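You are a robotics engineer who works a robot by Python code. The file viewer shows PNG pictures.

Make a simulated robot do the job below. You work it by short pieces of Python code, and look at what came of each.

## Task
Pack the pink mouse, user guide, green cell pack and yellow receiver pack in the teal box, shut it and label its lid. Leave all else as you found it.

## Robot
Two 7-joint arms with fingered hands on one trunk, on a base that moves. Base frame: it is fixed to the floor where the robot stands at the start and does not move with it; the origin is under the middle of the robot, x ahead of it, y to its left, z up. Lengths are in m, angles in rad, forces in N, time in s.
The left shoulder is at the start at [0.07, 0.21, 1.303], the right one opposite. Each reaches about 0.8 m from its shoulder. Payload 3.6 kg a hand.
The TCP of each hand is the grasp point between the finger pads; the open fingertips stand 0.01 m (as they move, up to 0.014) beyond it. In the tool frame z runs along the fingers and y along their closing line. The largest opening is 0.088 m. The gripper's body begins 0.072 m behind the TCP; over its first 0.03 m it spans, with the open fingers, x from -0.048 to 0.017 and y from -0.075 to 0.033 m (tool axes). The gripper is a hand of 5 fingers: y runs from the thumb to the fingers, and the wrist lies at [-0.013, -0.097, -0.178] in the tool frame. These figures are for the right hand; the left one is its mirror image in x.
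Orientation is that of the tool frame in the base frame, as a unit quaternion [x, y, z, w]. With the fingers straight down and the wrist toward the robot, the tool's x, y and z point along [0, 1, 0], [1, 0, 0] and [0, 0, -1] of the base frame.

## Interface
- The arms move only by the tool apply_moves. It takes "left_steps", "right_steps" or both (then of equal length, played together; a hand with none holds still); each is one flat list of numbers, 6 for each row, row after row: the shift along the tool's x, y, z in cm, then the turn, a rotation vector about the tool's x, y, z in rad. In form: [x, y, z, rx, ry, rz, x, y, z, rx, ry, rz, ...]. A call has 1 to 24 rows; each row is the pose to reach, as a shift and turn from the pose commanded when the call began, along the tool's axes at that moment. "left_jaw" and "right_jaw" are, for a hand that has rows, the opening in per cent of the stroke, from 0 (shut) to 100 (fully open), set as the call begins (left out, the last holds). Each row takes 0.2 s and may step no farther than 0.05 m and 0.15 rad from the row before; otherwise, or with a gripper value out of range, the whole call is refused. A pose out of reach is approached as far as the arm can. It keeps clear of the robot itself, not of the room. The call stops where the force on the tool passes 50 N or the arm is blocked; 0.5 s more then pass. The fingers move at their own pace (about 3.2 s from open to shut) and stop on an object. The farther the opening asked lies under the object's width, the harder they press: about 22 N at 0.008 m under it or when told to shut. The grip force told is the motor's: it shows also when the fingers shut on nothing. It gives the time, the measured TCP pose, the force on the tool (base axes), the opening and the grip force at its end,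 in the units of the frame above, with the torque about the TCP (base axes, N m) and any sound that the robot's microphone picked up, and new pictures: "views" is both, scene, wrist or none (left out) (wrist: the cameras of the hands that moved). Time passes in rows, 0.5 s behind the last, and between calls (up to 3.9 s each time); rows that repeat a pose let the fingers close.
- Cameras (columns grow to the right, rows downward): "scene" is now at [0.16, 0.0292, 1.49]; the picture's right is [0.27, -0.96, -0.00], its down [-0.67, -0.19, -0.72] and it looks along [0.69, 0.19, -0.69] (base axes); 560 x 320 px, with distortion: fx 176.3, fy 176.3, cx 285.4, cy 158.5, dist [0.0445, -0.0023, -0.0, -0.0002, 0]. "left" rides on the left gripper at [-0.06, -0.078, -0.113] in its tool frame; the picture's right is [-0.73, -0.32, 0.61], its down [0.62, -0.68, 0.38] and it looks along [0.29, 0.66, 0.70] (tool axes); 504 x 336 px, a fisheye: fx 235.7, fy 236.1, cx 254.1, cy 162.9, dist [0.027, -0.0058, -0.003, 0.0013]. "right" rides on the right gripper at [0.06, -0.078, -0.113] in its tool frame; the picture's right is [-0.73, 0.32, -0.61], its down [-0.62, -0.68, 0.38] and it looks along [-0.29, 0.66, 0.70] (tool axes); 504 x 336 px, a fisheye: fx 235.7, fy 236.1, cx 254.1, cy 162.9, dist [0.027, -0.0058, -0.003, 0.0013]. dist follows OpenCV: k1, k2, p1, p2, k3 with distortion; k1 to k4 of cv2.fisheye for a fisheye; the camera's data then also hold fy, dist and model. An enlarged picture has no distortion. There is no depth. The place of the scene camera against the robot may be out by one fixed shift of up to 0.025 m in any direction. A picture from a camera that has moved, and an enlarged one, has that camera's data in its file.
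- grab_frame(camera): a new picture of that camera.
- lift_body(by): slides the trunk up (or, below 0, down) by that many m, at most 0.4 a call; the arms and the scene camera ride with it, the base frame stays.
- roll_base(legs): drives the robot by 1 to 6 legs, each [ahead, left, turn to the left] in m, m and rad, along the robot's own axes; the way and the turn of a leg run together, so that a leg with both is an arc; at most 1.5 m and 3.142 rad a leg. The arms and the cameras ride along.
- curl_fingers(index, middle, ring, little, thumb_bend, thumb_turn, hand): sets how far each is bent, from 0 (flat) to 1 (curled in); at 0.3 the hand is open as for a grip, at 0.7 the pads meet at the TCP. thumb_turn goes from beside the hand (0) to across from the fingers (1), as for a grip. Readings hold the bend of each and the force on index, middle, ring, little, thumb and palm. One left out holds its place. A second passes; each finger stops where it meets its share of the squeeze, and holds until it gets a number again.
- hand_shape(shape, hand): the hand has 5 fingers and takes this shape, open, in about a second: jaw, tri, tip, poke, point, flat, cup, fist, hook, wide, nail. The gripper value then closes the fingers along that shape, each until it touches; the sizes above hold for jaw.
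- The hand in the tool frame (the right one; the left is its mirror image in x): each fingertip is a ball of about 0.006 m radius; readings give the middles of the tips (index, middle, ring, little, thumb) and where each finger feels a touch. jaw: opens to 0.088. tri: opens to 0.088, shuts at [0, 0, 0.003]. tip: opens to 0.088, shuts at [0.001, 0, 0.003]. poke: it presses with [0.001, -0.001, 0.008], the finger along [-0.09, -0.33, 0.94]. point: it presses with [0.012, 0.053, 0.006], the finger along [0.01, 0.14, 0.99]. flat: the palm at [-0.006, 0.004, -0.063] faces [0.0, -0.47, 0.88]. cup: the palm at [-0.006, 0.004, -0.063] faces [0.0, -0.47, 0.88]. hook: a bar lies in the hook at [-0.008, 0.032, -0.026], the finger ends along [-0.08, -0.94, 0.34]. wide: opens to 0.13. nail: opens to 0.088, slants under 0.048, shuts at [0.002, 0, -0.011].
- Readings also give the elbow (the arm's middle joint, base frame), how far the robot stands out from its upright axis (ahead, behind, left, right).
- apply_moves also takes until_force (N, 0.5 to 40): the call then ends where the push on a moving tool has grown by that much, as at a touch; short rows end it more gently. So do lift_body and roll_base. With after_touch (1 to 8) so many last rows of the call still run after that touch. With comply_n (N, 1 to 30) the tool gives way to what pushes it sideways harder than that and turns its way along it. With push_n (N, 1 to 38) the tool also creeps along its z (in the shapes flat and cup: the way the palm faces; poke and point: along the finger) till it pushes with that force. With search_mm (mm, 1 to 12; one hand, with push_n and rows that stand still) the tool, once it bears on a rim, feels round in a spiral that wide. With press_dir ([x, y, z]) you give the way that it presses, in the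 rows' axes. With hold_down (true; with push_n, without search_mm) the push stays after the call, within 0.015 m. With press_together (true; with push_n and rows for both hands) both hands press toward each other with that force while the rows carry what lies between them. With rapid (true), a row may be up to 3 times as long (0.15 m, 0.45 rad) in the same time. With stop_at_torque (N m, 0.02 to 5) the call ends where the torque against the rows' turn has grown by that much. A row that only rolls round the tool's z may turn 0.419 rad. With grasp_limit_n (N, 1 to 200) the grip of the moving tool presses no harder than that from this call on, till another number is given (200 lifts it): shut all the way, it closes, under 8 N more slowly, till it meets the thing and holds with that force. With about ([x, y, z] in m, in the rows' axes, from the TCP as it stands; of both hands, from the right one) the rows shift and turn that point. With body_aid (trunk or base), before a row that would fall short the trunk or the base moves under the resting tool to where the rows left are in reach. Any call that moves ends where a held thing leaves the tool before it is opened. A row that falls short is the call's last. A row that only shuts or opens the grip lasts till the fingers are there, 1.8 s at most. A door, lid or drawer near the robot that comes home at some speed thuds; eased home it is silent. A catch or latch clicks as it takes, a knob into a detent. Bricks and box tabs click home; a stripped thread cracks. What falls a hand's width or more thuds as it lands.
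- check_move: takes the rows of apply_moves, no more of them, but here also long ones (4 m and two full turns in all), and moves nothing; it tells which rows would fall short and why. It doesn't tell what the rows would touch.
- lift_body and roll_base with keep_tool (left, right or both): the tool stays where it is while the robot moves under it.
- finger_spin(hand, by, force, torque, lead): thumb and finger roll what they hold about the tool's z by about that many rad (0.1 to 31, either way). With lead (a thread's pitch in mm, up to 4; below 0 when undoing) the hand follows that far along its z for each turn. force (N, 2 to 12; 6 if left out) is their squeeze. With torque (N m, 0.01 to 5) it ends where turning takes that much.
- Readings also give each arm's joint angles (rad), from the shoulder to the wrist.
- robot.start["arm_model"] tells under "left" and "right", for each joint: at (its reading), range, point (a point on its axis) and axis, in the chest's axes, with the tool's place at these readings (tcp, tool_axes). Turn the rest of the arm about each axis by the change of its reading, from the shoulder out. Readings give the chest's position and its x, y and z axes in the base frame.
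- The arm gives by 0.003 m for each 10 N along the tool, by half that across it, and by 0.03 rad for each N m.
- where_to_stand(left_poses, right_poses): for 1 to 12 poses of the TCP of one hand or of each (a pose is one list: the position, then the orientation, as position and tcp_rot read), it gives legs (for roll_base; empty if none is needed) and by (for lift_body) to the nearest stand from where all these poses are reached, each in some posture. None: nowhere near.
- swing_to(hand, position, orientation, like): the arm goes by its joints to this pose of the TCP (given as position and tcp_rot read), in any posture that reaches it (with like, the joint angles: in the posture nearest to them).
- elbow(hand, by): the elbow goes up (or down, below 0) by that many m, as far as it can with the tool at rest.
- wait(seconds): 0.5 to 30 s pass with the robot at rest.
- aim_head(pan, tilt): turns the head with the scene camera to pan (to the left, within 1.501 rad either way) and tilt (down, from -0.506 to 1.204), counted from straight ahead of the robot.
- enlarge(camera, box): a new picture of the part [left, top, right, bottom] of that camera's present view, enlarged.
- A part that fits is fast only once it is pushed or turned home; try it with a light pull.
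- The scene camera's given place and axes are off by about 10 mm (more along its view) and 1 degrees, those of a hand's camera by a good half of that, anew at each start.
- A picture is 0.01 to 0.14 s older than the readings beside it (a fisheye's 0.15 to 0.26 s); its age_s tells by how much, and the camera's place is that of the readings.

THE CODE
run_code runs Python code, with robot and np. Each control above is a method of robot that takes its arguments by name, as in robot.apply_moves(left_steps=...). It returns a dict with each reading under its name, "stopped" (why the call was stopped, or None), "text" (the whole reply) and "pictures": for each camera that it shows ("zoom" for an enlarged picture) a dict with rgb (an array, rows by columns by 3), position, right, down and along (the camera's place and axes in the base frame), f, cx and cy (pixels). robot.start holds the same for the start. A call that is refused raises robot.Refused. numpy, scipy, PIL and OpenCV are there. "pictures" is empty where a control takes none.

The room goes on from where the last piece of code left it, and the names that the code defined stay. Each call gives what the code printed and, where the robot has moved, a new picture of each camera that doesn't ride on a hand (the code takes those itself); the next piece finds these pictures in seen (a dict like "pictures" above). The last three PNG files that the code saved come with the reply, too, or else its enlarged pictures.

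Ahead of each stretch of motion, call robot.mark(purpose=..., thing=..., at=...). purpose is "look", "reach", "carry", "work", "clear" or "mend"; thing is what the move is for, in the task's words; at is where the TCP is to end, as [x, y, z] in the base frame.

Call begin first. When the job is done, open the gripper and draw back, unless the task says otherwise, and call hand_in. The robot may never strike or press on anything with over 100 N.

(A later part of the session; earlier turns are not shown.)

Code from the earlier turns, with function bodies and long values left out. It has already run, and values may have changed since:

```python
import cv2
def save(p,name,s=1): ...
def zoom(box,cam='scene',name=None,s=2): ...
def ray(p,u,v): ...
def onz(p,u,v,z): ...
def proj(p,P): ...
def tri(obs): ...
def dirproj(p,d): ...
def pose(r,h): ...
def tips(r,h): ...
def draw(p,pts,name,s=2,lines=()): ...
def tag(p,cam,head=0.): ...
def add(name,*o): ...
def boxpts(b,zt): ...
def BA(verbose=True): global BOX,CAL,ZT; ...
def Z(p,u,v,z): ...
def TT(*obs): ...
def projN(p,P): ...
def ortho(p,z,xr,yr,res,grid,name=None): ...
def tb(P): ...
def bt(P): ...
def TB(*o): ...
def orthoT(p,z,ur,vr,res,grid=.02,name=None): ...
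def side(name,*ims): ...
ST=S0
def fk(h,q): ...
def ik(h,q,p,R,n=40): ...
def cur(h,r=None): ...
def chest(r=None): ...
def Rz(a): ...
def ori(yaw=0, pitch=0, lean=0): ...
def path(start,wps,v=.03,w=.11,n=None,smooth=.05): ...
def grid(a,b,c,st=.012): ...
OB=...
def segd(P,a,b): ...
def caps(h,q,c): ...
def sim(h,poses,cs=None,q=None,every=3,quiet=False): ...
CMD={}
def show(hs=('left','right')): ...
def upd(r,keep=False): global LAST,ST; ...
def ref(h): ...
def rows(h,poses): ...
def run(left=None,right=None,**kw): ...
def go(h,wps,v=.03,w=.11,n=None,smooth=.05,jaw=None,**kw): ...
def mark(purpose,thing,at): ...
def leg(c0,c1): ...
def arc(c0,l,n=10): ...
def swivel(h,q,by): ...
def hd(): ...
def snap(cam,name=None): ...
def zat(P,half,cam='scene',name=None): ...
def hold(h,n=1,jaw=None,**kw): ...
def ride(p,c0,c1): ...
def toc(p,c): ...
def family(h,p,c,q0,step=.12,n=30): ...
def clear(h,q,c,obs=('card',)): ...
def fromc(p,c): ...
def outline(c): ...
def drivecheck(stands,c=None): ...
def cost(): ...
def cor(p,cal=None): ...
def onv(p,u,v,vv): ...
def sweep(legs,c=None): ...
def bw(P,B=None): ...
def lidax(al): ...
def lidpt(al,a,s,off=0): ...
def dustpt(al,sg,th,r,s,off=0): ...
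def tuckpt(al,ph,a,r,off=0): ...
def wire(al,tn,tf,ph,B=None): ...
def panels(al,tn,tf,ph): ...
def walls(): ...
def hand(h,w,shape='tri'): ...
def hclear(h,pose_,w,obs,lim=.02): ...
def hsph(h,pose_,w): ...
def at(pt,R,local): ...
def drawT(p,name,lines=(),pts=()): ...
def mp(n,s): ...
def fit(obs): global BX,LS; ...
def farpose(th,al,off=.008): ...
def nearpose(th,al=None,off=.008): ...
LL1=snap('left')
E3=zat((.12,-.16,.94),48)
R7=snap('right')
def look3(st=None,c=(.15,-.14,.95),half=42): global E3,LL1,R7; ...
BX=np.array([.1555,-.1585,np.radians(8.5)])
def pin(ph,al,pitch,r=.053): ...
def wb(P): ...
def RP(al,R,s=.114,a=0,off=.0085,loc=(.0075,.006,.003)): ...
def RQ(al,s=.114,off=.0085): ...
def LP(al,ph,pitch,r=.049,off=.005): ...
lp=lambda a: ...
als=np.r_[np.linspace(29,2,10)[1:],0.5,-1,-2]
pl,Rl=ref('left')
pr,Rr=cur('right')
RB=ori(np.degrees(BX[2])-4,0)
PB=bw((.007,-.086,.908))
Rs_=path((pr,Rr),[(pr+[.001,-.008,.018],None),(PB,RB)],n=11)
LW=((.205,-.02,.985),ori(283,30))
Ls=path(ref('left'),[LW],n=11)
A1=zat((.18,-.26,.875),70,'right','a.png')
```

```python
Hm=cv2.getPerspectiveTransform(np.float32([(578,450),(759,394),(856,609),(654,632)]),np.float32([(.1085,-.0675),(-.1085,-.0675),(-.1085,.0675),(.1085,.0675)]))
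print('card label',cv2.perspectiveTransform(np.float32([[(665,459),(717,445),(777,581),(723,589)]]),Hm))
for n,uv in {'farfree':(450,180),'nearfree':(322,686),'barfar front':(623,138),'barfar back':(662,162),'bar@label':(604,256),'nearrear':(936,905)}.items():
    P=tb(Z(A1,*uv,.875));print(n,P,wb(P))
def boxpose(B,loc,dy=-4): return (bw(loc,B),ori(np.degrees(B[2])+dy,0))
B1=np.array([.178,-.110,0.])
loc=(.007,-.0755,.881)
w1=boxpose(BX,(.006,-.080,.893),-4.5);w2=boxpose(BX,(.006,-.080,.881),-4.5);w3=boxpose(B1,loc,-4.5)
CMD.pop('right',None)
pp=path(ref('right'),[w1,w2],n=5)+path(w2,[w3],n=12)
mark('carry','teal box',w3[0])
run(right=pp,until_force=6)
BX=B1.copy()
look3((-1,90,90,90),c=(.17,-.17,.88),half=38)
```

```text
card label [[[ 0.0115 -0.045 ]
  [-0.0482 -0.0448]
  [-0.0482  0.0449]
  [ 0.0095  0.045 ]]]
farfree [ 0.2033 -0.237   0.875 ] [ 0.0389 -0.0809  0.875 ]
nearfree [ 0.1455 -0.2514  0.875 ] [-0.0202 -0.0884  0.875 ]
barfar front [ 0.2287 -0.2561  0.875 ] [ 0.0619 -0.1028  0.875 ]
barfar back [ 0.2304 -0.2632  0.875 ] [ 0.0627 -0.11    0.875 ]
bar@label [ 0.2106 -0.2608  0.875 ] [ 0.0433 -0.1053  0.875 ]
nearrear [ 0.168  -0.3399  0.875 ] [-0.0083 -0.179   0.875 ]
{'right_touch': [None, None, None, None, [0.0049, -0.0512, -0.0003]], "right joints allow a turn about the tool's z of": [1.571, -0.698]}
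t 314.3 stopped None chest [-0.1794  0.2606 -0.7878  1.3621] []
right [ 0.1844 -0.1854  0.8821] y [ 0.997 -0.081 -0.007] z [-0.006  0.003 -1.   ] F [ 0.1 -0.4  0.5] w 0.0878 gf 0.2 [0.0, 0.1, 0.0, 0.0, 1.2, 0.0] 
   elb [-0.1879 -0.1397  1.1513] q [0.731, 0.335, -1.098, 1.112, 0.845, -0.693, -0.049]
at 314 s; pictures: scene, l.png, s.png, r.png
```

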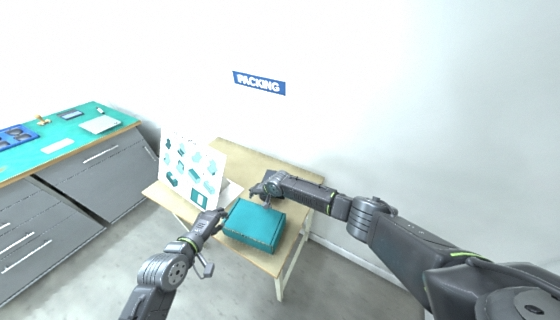

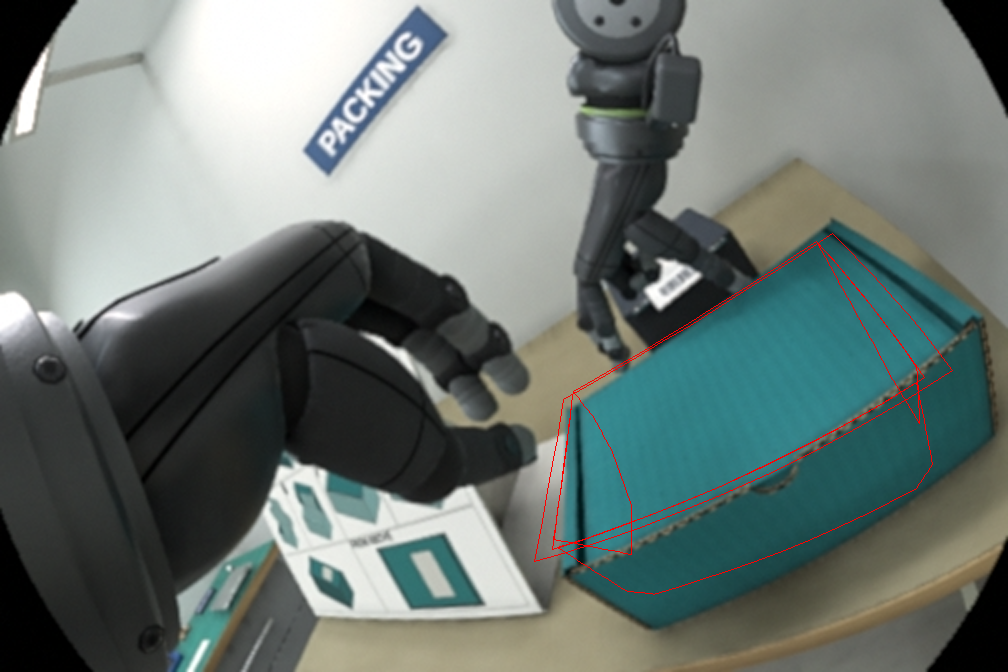

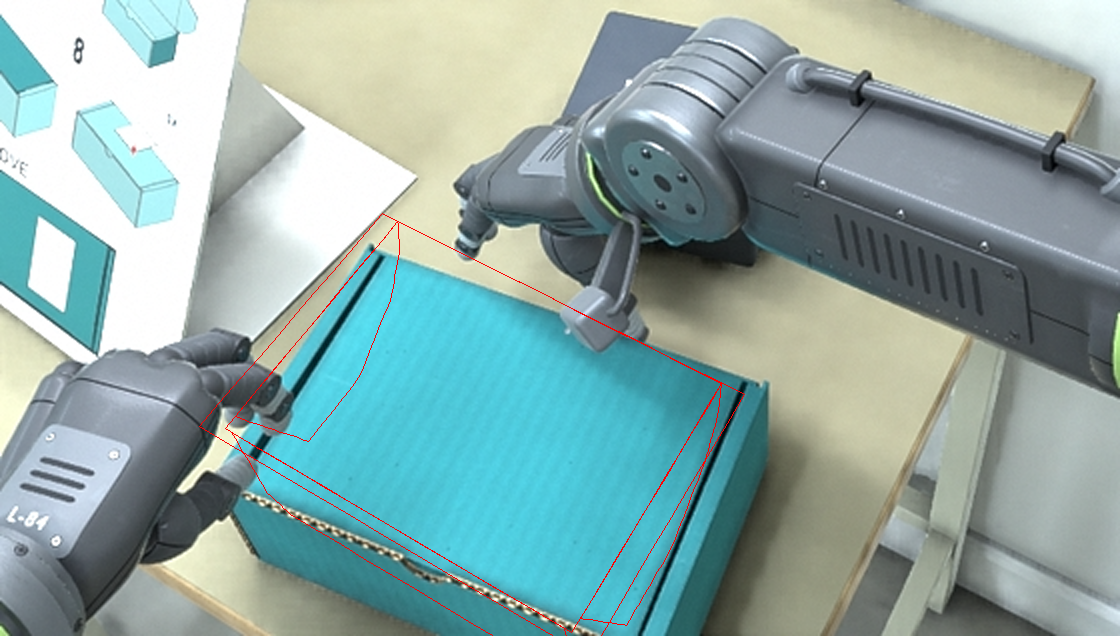

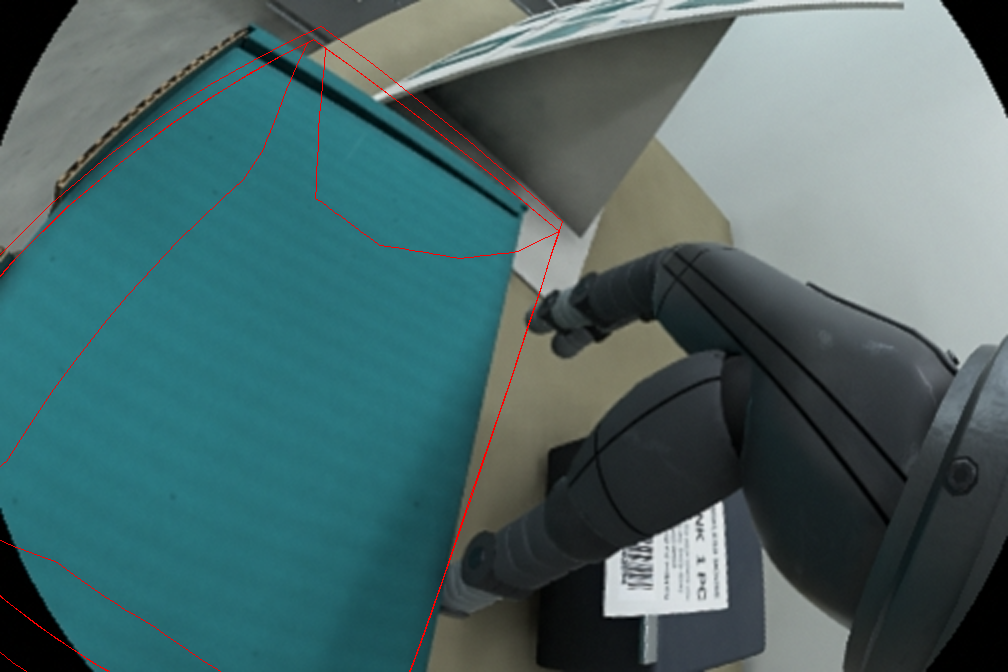

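```python
LS=np.array([-1,90,90,90.])
fit([(E3,'fbt',371,245),(E3,'nbt',768,384),(E3,'ffb',257,558),(R7,'fft',251,25),(R7,'fbt',528,206),(LL1,'nbt',832,218),(LL1,'nft',985,321),(LL1,'fft',563,572),(LL1,'ffb',652,630),(LL1,'nfb',994,438)])
for h in('right',):
    print({k:(v['range'] if isinstance(v,dict) and 'range' in v else None) for k,v in robot.start['arm_model'][h].items()} if isinstance(robot.start['arm_model'][h],dict) else robot.start['arm_model'][h])
print(robot.start['arm_model']['right'])
print({k:v.shape for k,v in OB.items()})
for p,n in((LL1,'l.png'),(R7,'r.png')):drawT(p,n,wire(-1,90,90,90))
```

```text
box [ 0.1619 -0.1069] yaw 7.3 al,tn,tf,ph [-1. 90. 90. 90.] res [0.9 0.8 0.7 1.1 0.2 1.2 0.8 2.6 1.  1. ]
{'at': None, 'range': None, 'point': None, 'axis': None, 'slides': None, 'tcp': None, 'tool_axes': None}
{'at': [0.29287, 0.82188, -0.49148, 2.16944, 0.46461, -1.41005, 0.75747], 'range': [[-1.15192, 2.96706], [-0.40143, 2.56563], [-2.56563, 2.56563], [0.03491, 2.51327], [-2.86234, 2.86234], [-1.41372, 1.41372], [-3.00197, 3.00197]], 'point': [[0.0674, -0.1418, 0.0003], [0.0674, -0.2098, 0.0004], [0.0856, -0.2772, -0.0596], [0.1556, -0.4252, -0.2016], [0.2381, -0.3743, -0.19], [0.3705, -0.24, -0.1295], [0.4037, -0.24, -0.1733]], 'axis': [[0.0, -1.0, 0.0004], [-0.9568, -0.0001, -0.2906], [0.1979, -0.7327, -0.6511], [0.2638, -0.6, 0.7553], [0.6683, 0.6783, 0.3053], [0.5475, -0.7265, 0.4154], [0.6041, -0.0004, -0.7969]], 'slides': [False, False, False, False, False, False, False], 'tcp': [0.4679, -0.2275, -0.3071], 'tool_axes': [[0.0002, 1.0, -0.0004], [1.0, -0.0002, 0.0028], [0.0028, -0.0004, -1.0]]}
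{'card': (4351, 3), 'disp': (132, 3)}
at 314 s; pictures: l.png, r.png
```

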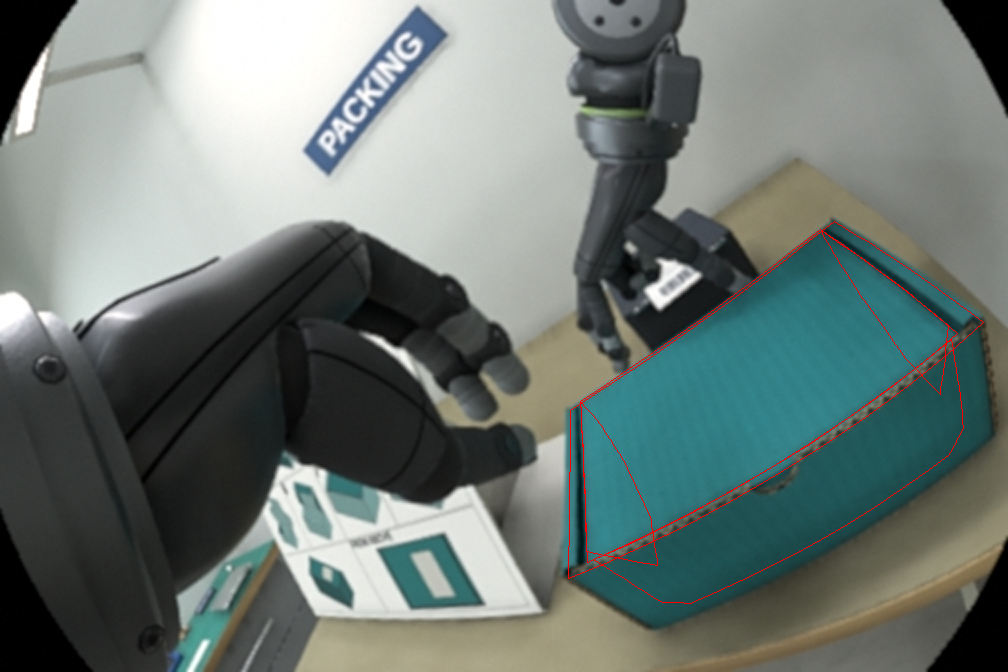

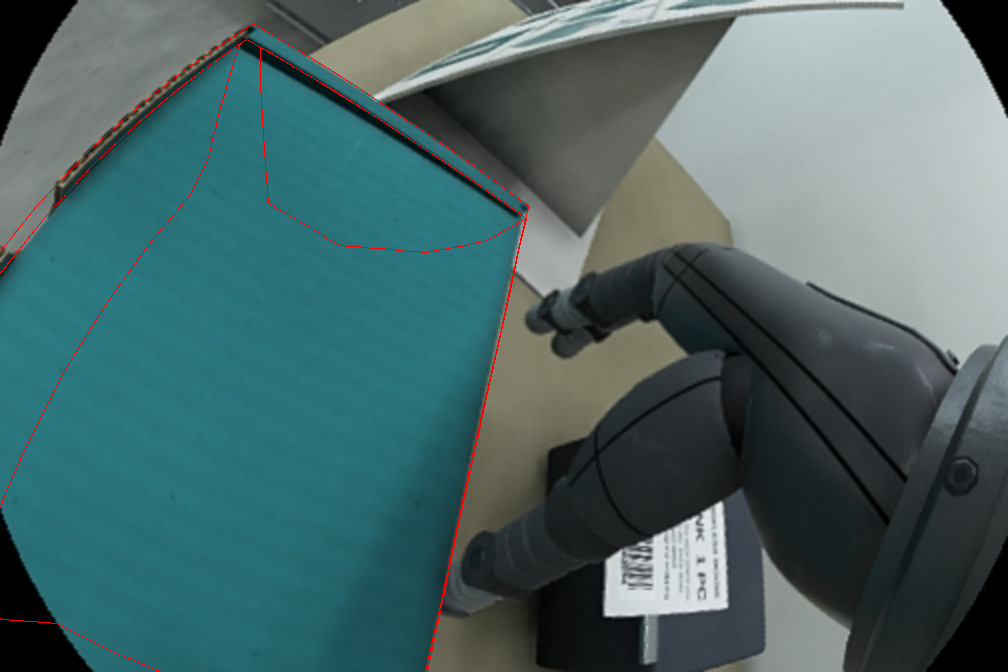

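```python
B1_=zat((.16,-.28,.875),55,'right','a.png');B2_=zat((.18,-.26,.875),45,'left','b.png')
LY=np.radians(14.1);LO=np.array([.1744,-.2442,.875])   # label: middle of free end; local x across (far +), local y along (+ toward aisle)
def lw(P): return np.array(P,float)@Rz(LY).T+LO
DISP=lw(np.vstack([grid((-.062,-.032,-.001),(.062,-.032,-.001),(-.062,-.14,-.001),.004),grid((-.062,-.032,-.001),(.062,-.032,-.001),(-.062,-.032,-.075),.004),grid((-.062,-.032,-.001),(-.062,-.14,-.001),(-.062,-.032,-.075),.004),grid((-.05,-.025,-.001),(.05,-.025,-.001),(-.05,-.032,-.001),.003)]))
def boxobs(): return np.vstack([walls(),bw(grid((-.1085,-.066,.886),(.1085,-.066,.886),(-.1085,.066,.884),.005))])
obs={'disp':DISP,'box':boxobs()}
G=lw((-.016,-.011,0))
for yaw in(14,7,0,-7):
    for pit in(62,68,74):
        P=at(G,ori(yaw,pit),(0,0,.003));print(yaw,pit,hclear('right',P,.0,obs,.012))
for dz in(0,-.1,-.18):
    c=chest()+[0,0,0,dz];print('dz',dz)
    R=ori(5,68);P=at(G,R,(0,0,.003))
    q=sim('right',[ref('right')]*6,[chest()+[0,0,0,dz*k/5] for k in range(6)],quiet=True)
    pp=path(ref('right'),[((.15,-.215,.93),ori(0,25)),((.1,-.262,.92),ori(5,55)),(P[0]-R[:,2]*.03,R),P])
    q=sim('right',pp,c,q,every=8)
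    R2=ori(-2,68);P2=at(bw((-.035,.034,.905)),R2,(0,0,.003))
    sim('right',path(P,[(P[0]+[0,.03,.07],None),(P2[0]+[0,0,.04],R2),P2]),c,q,every=20)
```

```text
14 62 {'disp': [('mtip', 0.003), ('td', 0.007), ('tm', 0.008)]}
14 68 {'disp': [('mtip', 0.003), ('rtip', 0.005), ('ttip', 0.008)], 'table': [('w2', 0.007)]}
14 74 {'disp': [('rtip', 0.0), ('mtip', 0.003), ('ttip', 0.008)], 'table': [('w1', 0.005), ('w2', -0.014), ('cam', 0.012)]}
7 62 {'disp': [('mtip', 0.003), ('ttip', 0.008), ('rtip', 0.009)]}
7 68 {'disp': [('mtip', 0.003), ('rtip', 0.005), ('ttip', 0.008)], 'table': [('w2', 0.007)]}
7 74 {'disp': [('rtip', 0.001), ('mtip', 0.003), ('ttip', 0.008)], 'table': [('w1', 0.005), ('w2', -0.014), ('cam', 0.012)]}
0 62 {'disp': [('mtip', 0.002), ('ttip', 0.008), ('rtip', 0.011)]}
0 68 {'disp': [('mtip', 0.003), ('rtip', 0.008), ('ttip', 0.008)], 'table': [('w2', 0.007)]}
0 74 {'disp': [('mtip', 0.003), ('rtip', 0.005), ('ttip', 0.008)], 'table': [('w1', 0.005), ('w2', -0.014), ('cam', 0.012)]}
-7 62 {'disp': [('mtip', 0.002), ('ttip', 0.009)]}
-7 68 {'disp': [('mtip', 0.003), ('ttip', 0.009), ('rtip', 0.012)], 'table': [('w2', 0.007)]}
-7 74 {'disp': [('mtip', 0.003), ('ttip', 0.008), ('rtip', 0.01)], 'table': [('w1', 0.005), ('w2', -0.014), ('cam', 0.012)]}
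dz 0
0 [ 0.182 -0.188  0.886] err0.000 q [ 0.71  0.36 -1.09  1.14  0.86 -0.64 -0.08] elb [-0.2  -0.14  1.15] {}
8 [ 0.117 -0.246  0.923] err0.000 q [ 0.31  0.4  -0.39  1.04  2.23 -0.74 -1.9 ] elb [-0.28 -0.09  1.1 ] {}
14 [ 0.159 -0.259  0.876] err0.059 q [ 0.57  0.13 -0.17  0.24  2.46 -1.32 -2.47] elb [-0.17 -0.09  1.12] {}
0 [ 0.159 -0.254  0.887] err0.049 q [ 0.58  0.13 -0.17  0.24  2.45 -1.32 -2.47] elb [-0.17 -0.1   1.12] {}
11 [ 0.12  -0.077  0.906] err0.000 q [-0.06  0.01 -0.15  1.1   2.42 -0.98 -2.51] elb [-0.27  0.06  1.05] {}
dz -0.1
0 [ 0.182 -0.188  0.886] err0.000 q [ 0.79  0.48 -1.04  1.46  0.84 -0.9   0.09] elb [-0.21 -0.17  1.07] {}
8 [ 0.117 -0.246  0.923] err0.000 q [ 0.31  0.63 -0.51  1.47  2.14 -0.51 -1.49] elb [-0.33 -0.13  1.03] {}
14 [ 0.159 -0.259  0.876] err0.000 q [ 0.54  0.19 -0.19  0.54  2.43 -1.19 -2.27] elb [-0.19 -0.1   1.02] {'disp': (0.01, 'palm')}
0 [ 0.159 -0.254  0.887] err0.000 q [ 0.47  0.21 -0.2   0.7   2.43 -1.12 -2.21] elb [-0.21 -0.09  1.01] {'disp': (0.02, 'palm')}
11 [ 0.12  -0.077  0.906] err0.000 q [-0.19  0.11 -0.23  1.63  2.32 -0.66 -2.22] elb [-0.32  0.07  0.96] {}
dz -0.18
0 [ 0.182 -0.188  0.886] err0.000 q [ 0.89  0.52 -0.99  1.6   0.9  -1.08  0.16] elb [-0.21 -0.19  1.02] {}
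8 [ 0.117 -0.246  0.923] err0.000 q [ 0.42  0.8  -0.6   1.69  1.99 -0.4  -1.12] elb [-0.35 -0.16  0.99] {}
14 [ 0.159 -0.259  0.876] err0.000 q [ 0.37  0.28 -0.19  1.1   2.35 -0.92 -1.95] elb [-0.24 -0.09  0.92] {'disp': (0.01, 'palm')}
0 [ 0.159 -0.254  0.887] err0.000 q [ 0.35  0.3  -0.2   1.17  2.34 -0.88 -1.92] elb [-0.25 -0.09  0.92] {'disp': (0.02, 'palm')}
11 [ 0.12  -0.077  0.906] err0.000 q [-0.2   0.22 -0.3   1.93  2.14 -0.42 -1.92] elb [-0.35  0.04  0.88] {}
at 314 s; pictures: a.png, b.png
```

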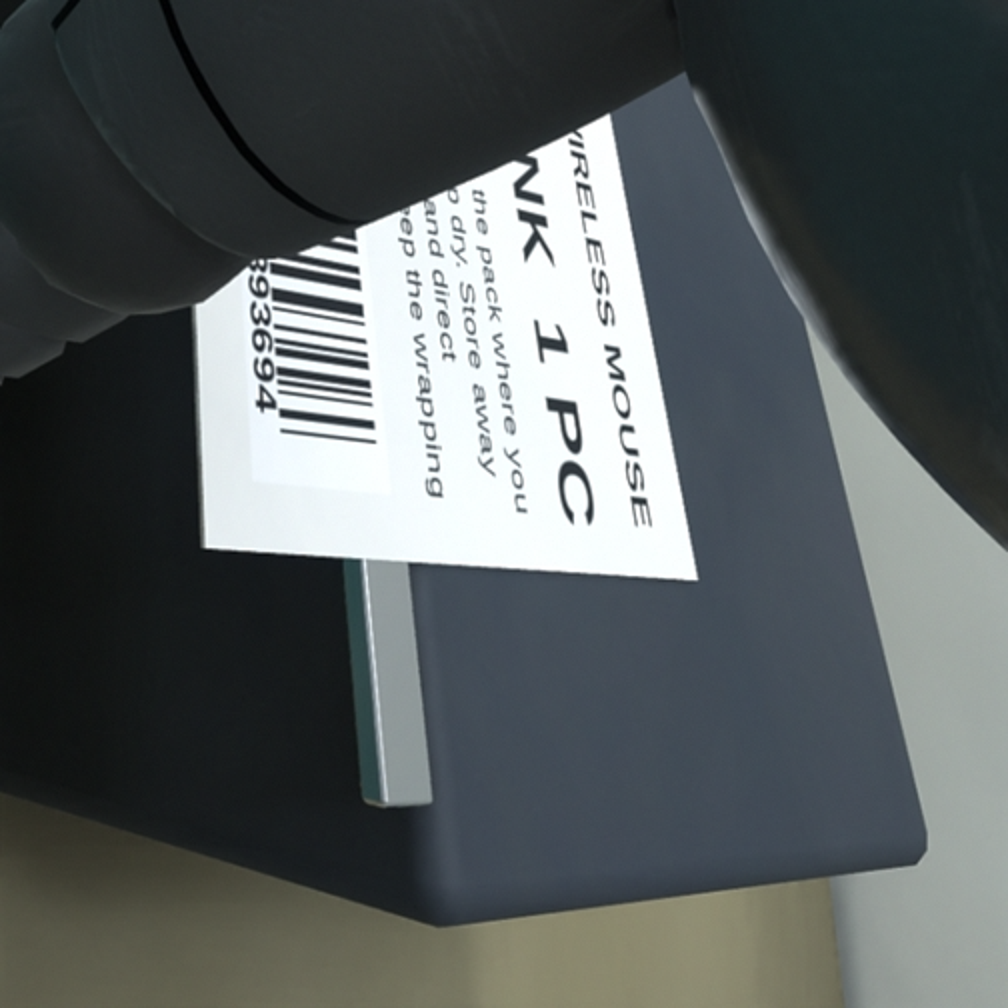

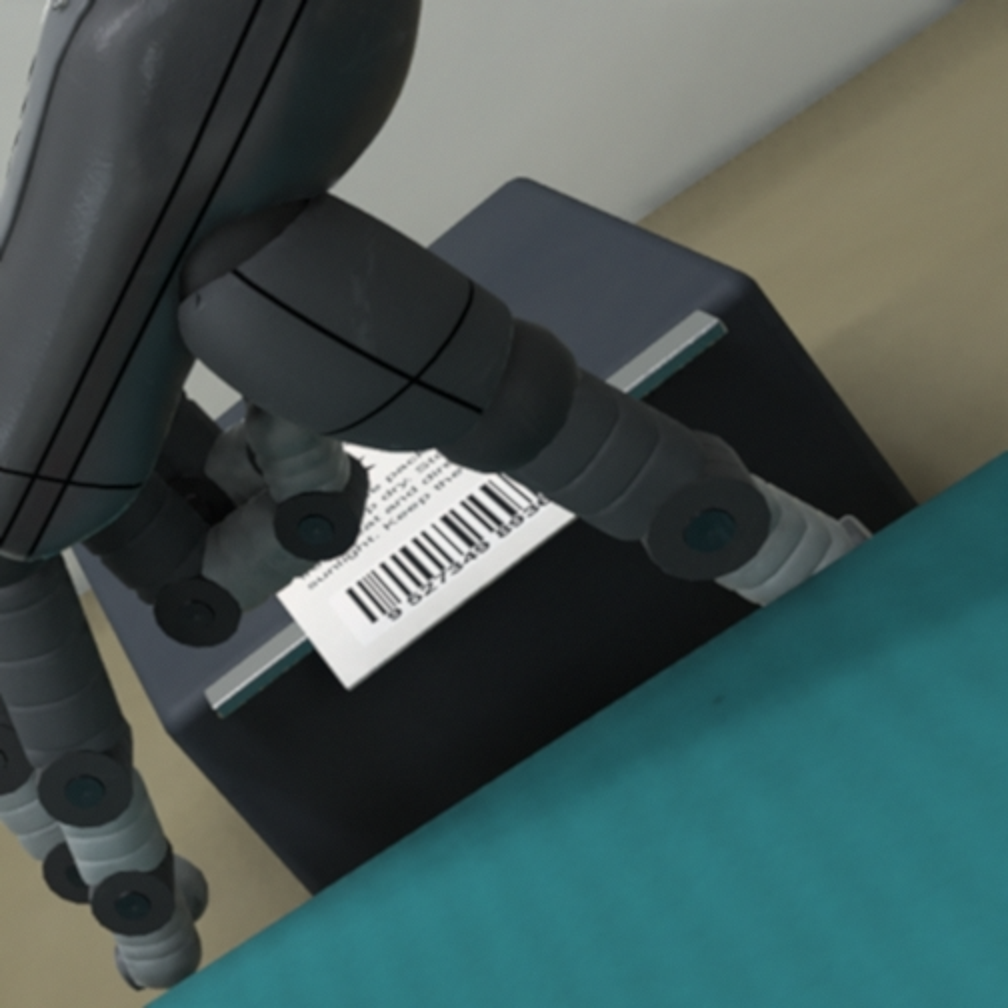

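```python
print(TB((A1,322,686),(B1_,203,547)),TB((A1,936,905),(B1_,697,580)),TB((A1,450,180),(B2_,350,689)),TB((B1_,381,804),(B2_,722,322)),TB((A1,623,138),(B2_,216,708)))
wl=lambda P:(np.array(P)-LO)@Rz(LY)
for uv in((203,547),(697,580),(363,560),(381,804),(431,801),(440,925)):print(wl(tb(Z(B1_,*uv,.875))))
LAB=lw(grid((-.03,0,0),(.03,0,0),(-.03,-.09,0),.003));obs['label']=LAB
G=lw((-.016,-.0125,0));RG=ori(5,68);PG=at(G,RG,(0,0,.003))
PRE=(PG[0]+[-.032,.002,.002],RG)
MID=((.135,-.232,.922),ori(0,38))
CMD.clear()
p1=path(ref('right'),[((.178,-.2,.908),ori(-4,8)),MID]);p2=path(MID,[((.122,-.252,.90),ori(4,56)),PRE])
for i,P in enumerate(p1+p2):print(P[0],hclear('right',P,max(.026,.088-.0055*i),obs,.012))
q=sim('right',p1,every=4)
cs=[chest()+[0,0,0,-.15*k/6] for k in range(7)]
q=sim('right',[MID]*7,cs,q,every=6);q=sim('right',p2+[PG],cs[-1],q,every=3)
ql=sim('left',[ref('left')]*7,cs,every=6)
sim('left',path(ref('left'),[(bw((.008,0,.9)),ori(277,20))]),cs[-1],ql,every=9)
```

```text
(array([ 0.1449, -0.2522,  0.8719]), array([0.0017, 0.0017])) (array([ 0.1661, -0.339 ,  0.8747]), array([0.0018, 0.0018])) (array([ 0.2045, -0.2377,  0.8721]), array([0.0009, 0.0009])) (array([ 0.1307, -0.2827,  0.8699]), array([0.0007, 0.0007])) (array([ 0.2296, -0.2567,  0.8725]), array([0.0011, 0.0011]))
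[-0.0318  0.0043  0.    ]
[-0.0324 -0.0869  0.    ]
[-0.0321 -0.0201  0.    ]
[-0.0513 -0.0195  0.    ]
[-0.0514 -0.0275  0.    ]
[-0.0604 -0.0269  0.    ]
[ 0.1827 -0.1893  0.8891] {'box': [('ttip', 0.001), ('td', 0.009)]}
[ 0.1791 -0.1971  0.9025] {'box': [('ttip', 0.012)]}
[ 0.1731 -0.2036  0.9095] {}
[ 0.166  -0.2089  0.9119] {}
[ 0.1589 -0.2142  0.9142] {}
[ 0.1518 -0.2195  0.9165] {}
[ 0.1447 -0.2248  0.9188] {}
[ 0.1382 -0.2296  0.9209] {}
[ 0.135 -0.232  0.922] {}
[ 0.1333 -0.2346  0.9191] {}
[ 0.1299 -0.2399  0.9133] {}
[ 0.1261 -0.2456  0.907 ] {}
[ 0.1228 -0.2512  0.9004] {}
[ 0.124  -0.2546  0.8913] {}
[ 0.1261 -0.2572  0.8825] {}
[ 0.1272 -0.2585  0.8781] {}
0 [ 0.183 -0.189  0.889] err0.000 q [ 0.72  0.36 -1.09  1.14  0.86 -0.66 -0.06] elb [-0.2  -0.14  1.15] {}
4 [ 0.159 -0.214  0.914] err0.000 q [ 0.64  0.58 -1.11  1.29  1.25 -0.26 -0.41] elb [-0.26 -0.16  1.15] {}
8 [ 0.135 -0.232  0.922] err0.000 q [ 0.32  0.45 -0.55  1.19  2.08 -0.48 -1.64] elb [-0.29 -0.1   1.1 ] {}
0 [ 0.135 -0.232  0.922] err0.000 q [ 0.32  0.45 -0.55  1.19  2.08 -0.48 -1.64] elb [-0.29 -0.1   1.1 ] {}
6 [ 0.135 -0.232  0.922] err0.000 q [ 0.78  0.92 -1.18  1.7   1.73 -0.08 -0.66] elb [-0.33 -0.21  1.07] {}
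0 [ 0.133 -0.235  0.919] err0.000 q [ 0.58  0.85 -0.91  1.67  1.88 -0.19 -0.94] elb [-0.34 -0.18  1.04] {}
3 [ 0.123 -0.251  0.9  ] err0.000 q [ 0.27  0.51 -0.33  1.41  2.25 -0.66 -1.69] elb [-0.31 -0.1   0.96] {'disp': (0.058, 'palm')}
6 [ 0.127 -0.258  0.878] err0.000 q [ 0.31  0.31 -0.17  1.07  2.41 -0.99 -2.02] elb [-0.26 -0.08  0.94] {'disp': (0.035, 'palm')}
7 [ 0.159 -0.26   0.876] err0.000 q [ 0.41  0.26 -0.2   0.94  2.39 -1.   -2.06] elb [-0.23 -0.09  0.95] {'disp': (0.01, 'palm')}
0 [ 0.201 -0.019  0.985] err0.000 q [-0.13  0.26 -0.32  1.98  0.47 -0.62 -0.27] elb [0.06 0.42 1.06] {}
6 [ 0.201 -0.019  0.985] err0.000 q [ 0.06  0.21 -0.25  2.33  0.41 -1.16 -0.08] elb [0.09 0.37 0.91] {}
0 [ 0.198 -0.027  0.977] err0.000 q [ 0.07  0.2  -0.27  2.3   0.4  -1.15 -0.09] elb [0.09 0.36 0.91] {}
5 [ 0.17  -0.106  0.9  ] err0.000 q [ 0.21  0.07 -0.45  1.92  0.31 -1.09 -0.14] elb [0.09 0.3  0.92] {}
at 314 s; pictures: none, as the robot has not moved
```

```python
LO=np.array([.1747,-.245,.8722]);G=lw((-.016,-.0125,0));PG=at(G,RG,(0,0,.003));PRE=(PG[0]+[-.032,.002,.001],RG)
mark('reach','label',PG[0])
run(right=p1,right_jaw=32)
upd(robot.lift_body(by=-.16,keep_tool='both'));show()
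p2=path(ref('right'),[((.122,-.252,.898),ori(4,56)),PRE],n=10)
sim('right',p2,every=9)
run(right=p2)
LL1=zat(G,40,'left','l.png');E3=zat(G+[-.04,0,0],30,'scene','s.png');R7=snap('right','r.png')
```

```text
{"right joints allow a turn about the tool's z of": [2.443, -2.443]}
t 316.6 stopped None chest [-0.1791  0.2614 -0.7879  1.3635] []
right [ 0.1351 -0.2343  0.9239] y [ 0.787 -0.     0.617] z [ 0.617 -0.001 -0.787] F [0.7 0.5 0.4] w 0.0283 gf 0.1 [0.0, 0.1, 0.0, 0.0, 0.0, 0.1] 
   elb [-0.2869 -0.1015  1.1014] q [0.325, 0.454, -0.555, 1.199, 2.082, -0.473, -1.644]
t 319.5 stopped None chest [-0.1804  0.2606 -0.7878  1.2041] []
left [ 0.2036 -0.02    0.9853] y [ 0.193 -0.844  0.5  ] z [ 0.11  -0.488 -0.866] F [0.4 0.5 0. ] w 0.0094 gf 0.1 [0.0, 0.0, 0.1, 0.0, 0.0, 0.1] 
   elb [0.0952 0.3643 0.9108] q [0.082, 0.215, -0.239, 2.351, 0.422, -1.185, -0.075]
right [ 0.1343 -0.2344  0.924 ] y [ 0.785 -0.     0.619] z [ 0.619 -0.001 -0.785] F [-0.3  0.3 -0.1] w 0.0283 gf 0.0 [0.0, 0.0, 0.0, 0.0, 0.0, 0.0] 
   elb [-0.3292 -0.2161  1.0942] q [0.951, 0.956, -1.386, 1.726, 1.628, 0.009, -0.464]
0 [ 0.133 -0.236  0.922] err0.000 q [ 0.65  0.88 -0.98  1.69  1.78 -0.17 -0.79] elb [-0.34 -0.19  1.04] {}
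9 [ 0.127 -0.259  0.874] err0.000 q [ 0.32  0.32 -0.17  1.08  2.4  -0.98 -2.01] elb [-0.26 -0.08  0.93] {'disp': (0.033, 'palm')}
{"right joints allow a turn about the tool's z of": [1.745, -2.967]}
t 322.2 stopped None chest [-0.1805  0.2607 -0.7878  1.204 ] []
right [ 0.1283 -0.258   0.8734] y [0.373 0.034 0.927] z [ 0.924  0.079 -0.375] F [-0.3 -0.4 -0.5] w 0.0285 gf 0.2 [0.0, 0.1, 0.0, 0.0, 0.1, 0.1] 
   elb [-0.271  -0.2041  1.0515] q [0.934, 0.717, -1.742, 1.105, 0.944, 1.049, 0.302]
at 322 s; pictures: scene, l.png, s.png, r.png
```

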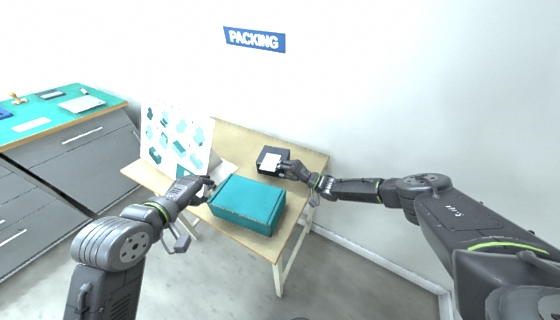

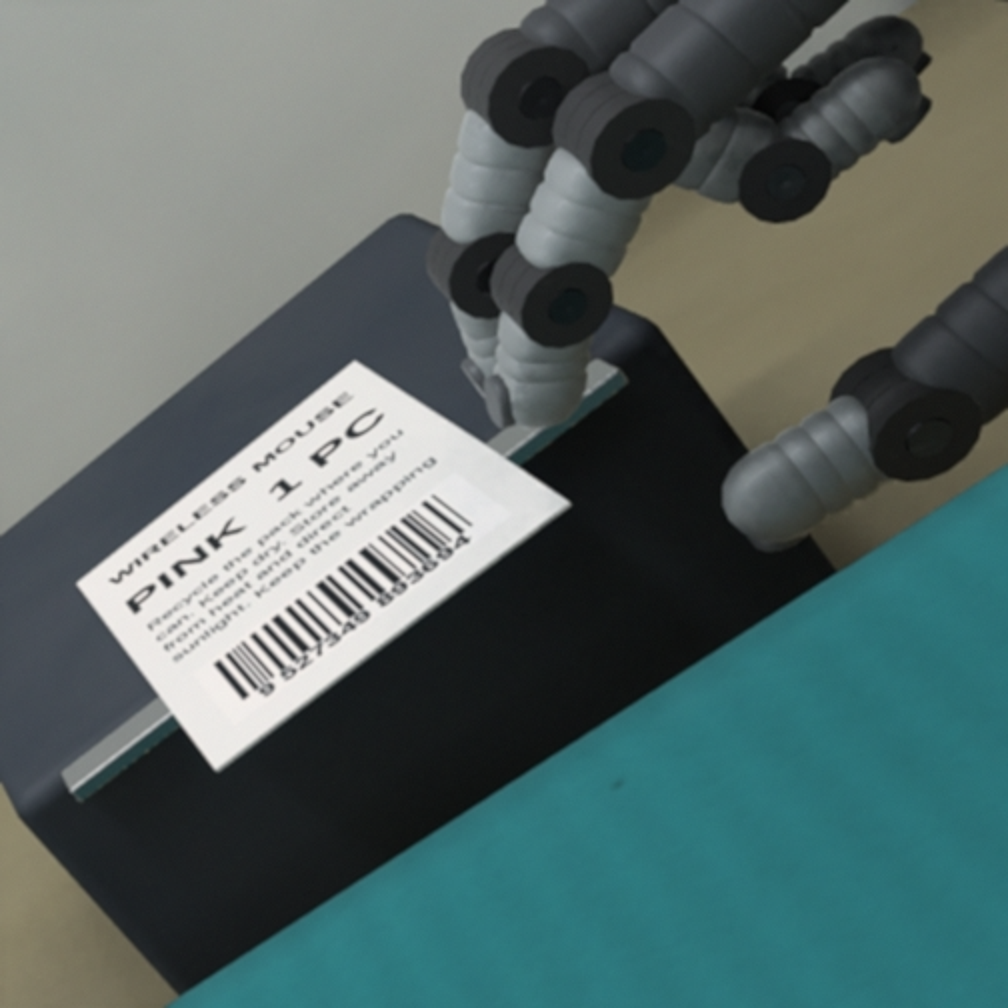

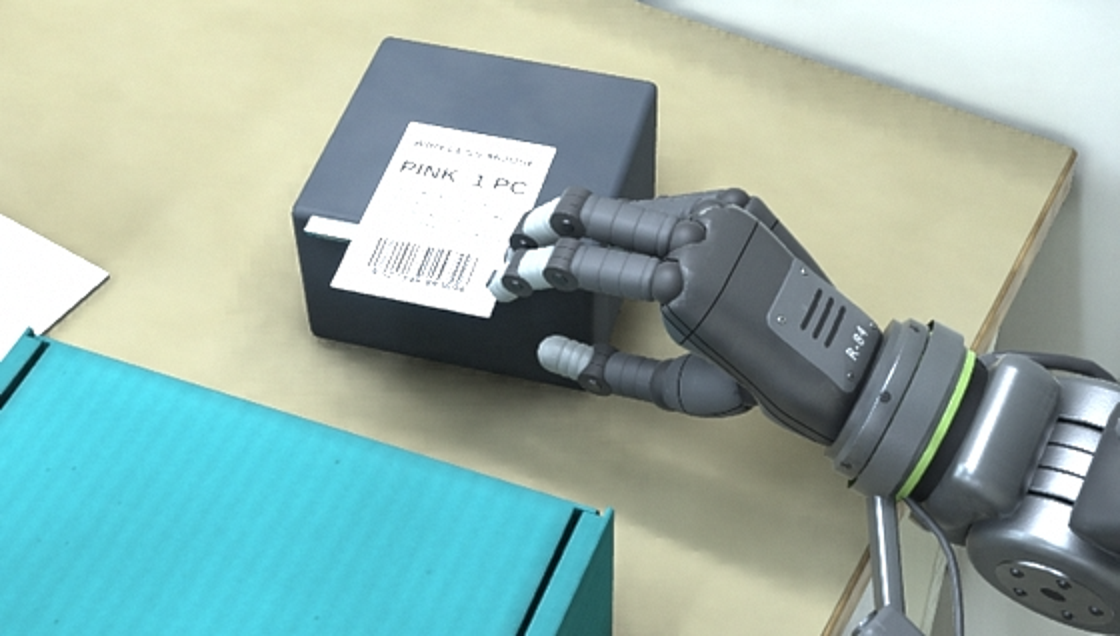

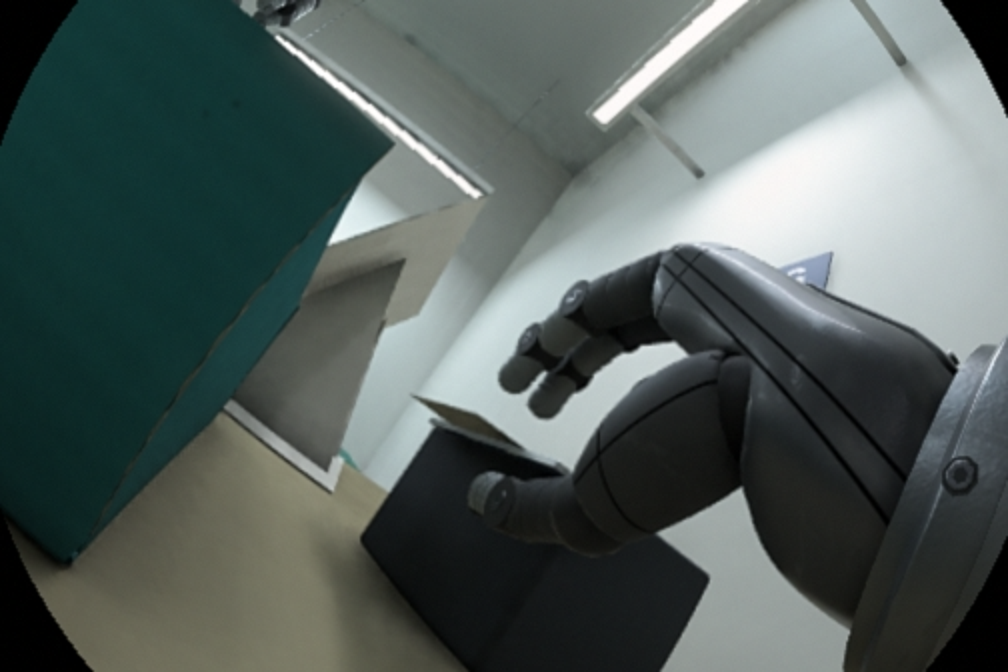

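```python
RZ=zat(G,45,'right','r.png')
T=tb(tips(ST,'right'));print(T)
for p in(LL1,E3,RZ):print([np.round(np.array(proj(cor(p),bt(x)))*2+.5) for x in (T[0],T[4],lw((-.03,0,0)),lw((.03,0,0)))])
print('near',TB((LL1,572,504),(E3,490,318),(R7,478,415)),'far',TB((LL1,218,771),(E3,331,286),(R7,412,396)))
print('thumb',TB((LL1,772,502),(E3,556,354),(R7,487,492)),'index',TB((LL1,537,388),(E3,506,286),(R7,516,376)))
```

```text
[[ 0.1378 -0.2498  0.8905]
 [ 0.1391 -0.2642  0.8913]
 [ 0.0854 -0.2827  0.8847]
 [ 0.0794 -0.2933  0.8863]
 [ 0.1219 -0.2585  0.8533]]
[array([553., 372.]), array([790., 473.]), array([569., 492.]), array([220., 759.])]
[array([505., 290.]), array([558., 357.]), array([492., 312.]), array([336., 282.])]
[array([662., 146.]), array([538., 787.]), array([496., 408.]), array([140., 291.])]
near (array([ 0.1447, -0.2488,  0.8734]), array([0.0016, 0.0007, 0.0017])) far (array([ 0.2038, -0.235 ,  0.8735]), array([0.0013, 0.0007, 0.002 ]))
thumb (array([ 0.1247, -0.2591,  0.8526]), array([0.0022, 0.0014, 0.0014])) index (array([ 0.1392, -0.2512,  0.8906]), array([0.002 , 0.0009, 0.0016]))
at 322 s; pictures: r.png
```

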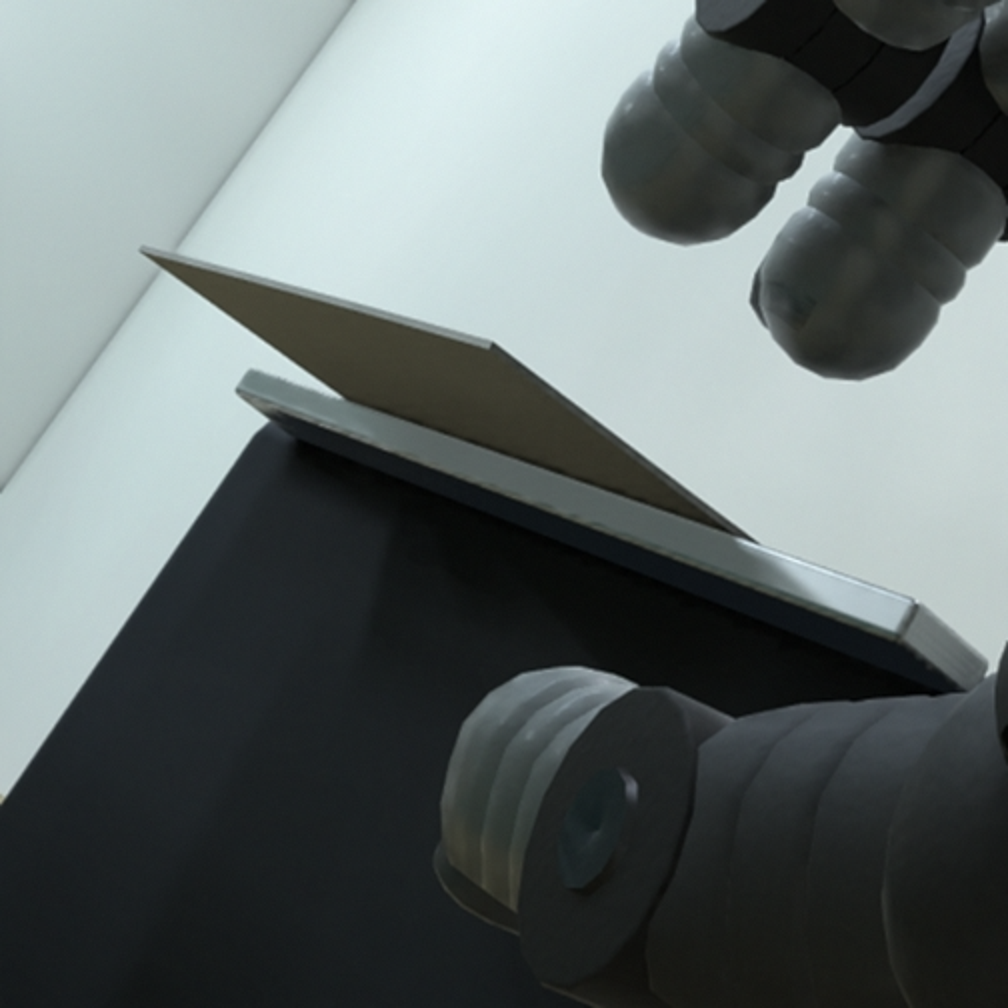

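```python
LO=np.array([.1735,-.2425,.8737]);G=lw((-.015,-.0125,0));PG=at(G,RG,(0,0,.003))
CMD.clear()
go('right',[PG],n=6,jaw=18,until_force=4)
print(wl(tb(tips(ST,'right'))))
a=zat(G,45,'right','a.png')
if not ST['stopped']:
    hold('right',2,jaw=0,grasp_limit_n=8)
print(wl(tb(tips(ST,'right'))),ST['right_touch'] if 'right_touch' in ST else None)
LL1=zat(G,40,'left','l.png');RZ=zat(G,45,'right','r.png')
```

```text
{"right joints allow a turn about the tool's z of": [1.745, -3.142]}
t 324.0 stopped None chest [-0.1801  0.26   -0.7878  1.2047] []
right [ 0.1592 -0.2585  0.8758] y [0.374 0.035 0.927] z [ 0.923  0.08  -0.375] F [-0.3 -1.1 -0.4] w 0.0177 gf 0.0 [0.1, 0.0, 0.0, 0.1, 0.0, 0.0] 
   elb [-0.2392 -0.198   1.0447] q [0.963, 0.627, -1.761, 1.011, 0.97, 1.038, 0.321]
[[-0.0089 -0.0057  0.0132]
 [-0.0109 -0.0195  0.0145]
 [-0.0653 -0.0256  0.0134]
 [-0.072  -0.0348  0.0148]
 [-0.022  -0.0111 -0.0121]]
{'left_mean force': [-0.15, 0.06, 0.04], 'right_mean force': [-0.24, -0.16, 1.46], 'right_touch': [[0.0062, 0.0015, 0.0039], [-0.0075, 0.0013, 0.0035], None, None, [0.0008, 0.0017, 0.0007]], "right joints allow a turn about the tool's z of": [1.745, -3.142]}
t 325.7 stopped None chest [-0.1804  0.2605 -0.7878  1.2047] []
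right [ 0.1598 -0.258   0.8767] y [0.372 0.034 0.928] z [ 0.924  0.08  -0.373] F [ 0.1 -0.4  3.7] w 0.0001 gf 8.1 [5.2, 3.1, 0.0, 0.1, 2.0, 0.0] 
   elb [-0.237  -0.1992  1.0466] q [0.963, 0.627, -1.761, 1.012, 0.97, 1.038, 0.321]
[[-0.0102 -0.005   0.0048]
 [-0.0135 -0.0187  0.0076]
 [-0.0673 -0.0243  0.0163]
 [-0.073  -0.0332  0.0158]
 [-0.0173 -0.0122 -0.0015]] [[0.0062, 0.0015, 0.0039], [-0.0075, 0.0013, 0.0035], None, None, [0.0008, 0.0017, 0.0007]]
at 326 s; pictures: scene, a.png, l.png, r.png
```

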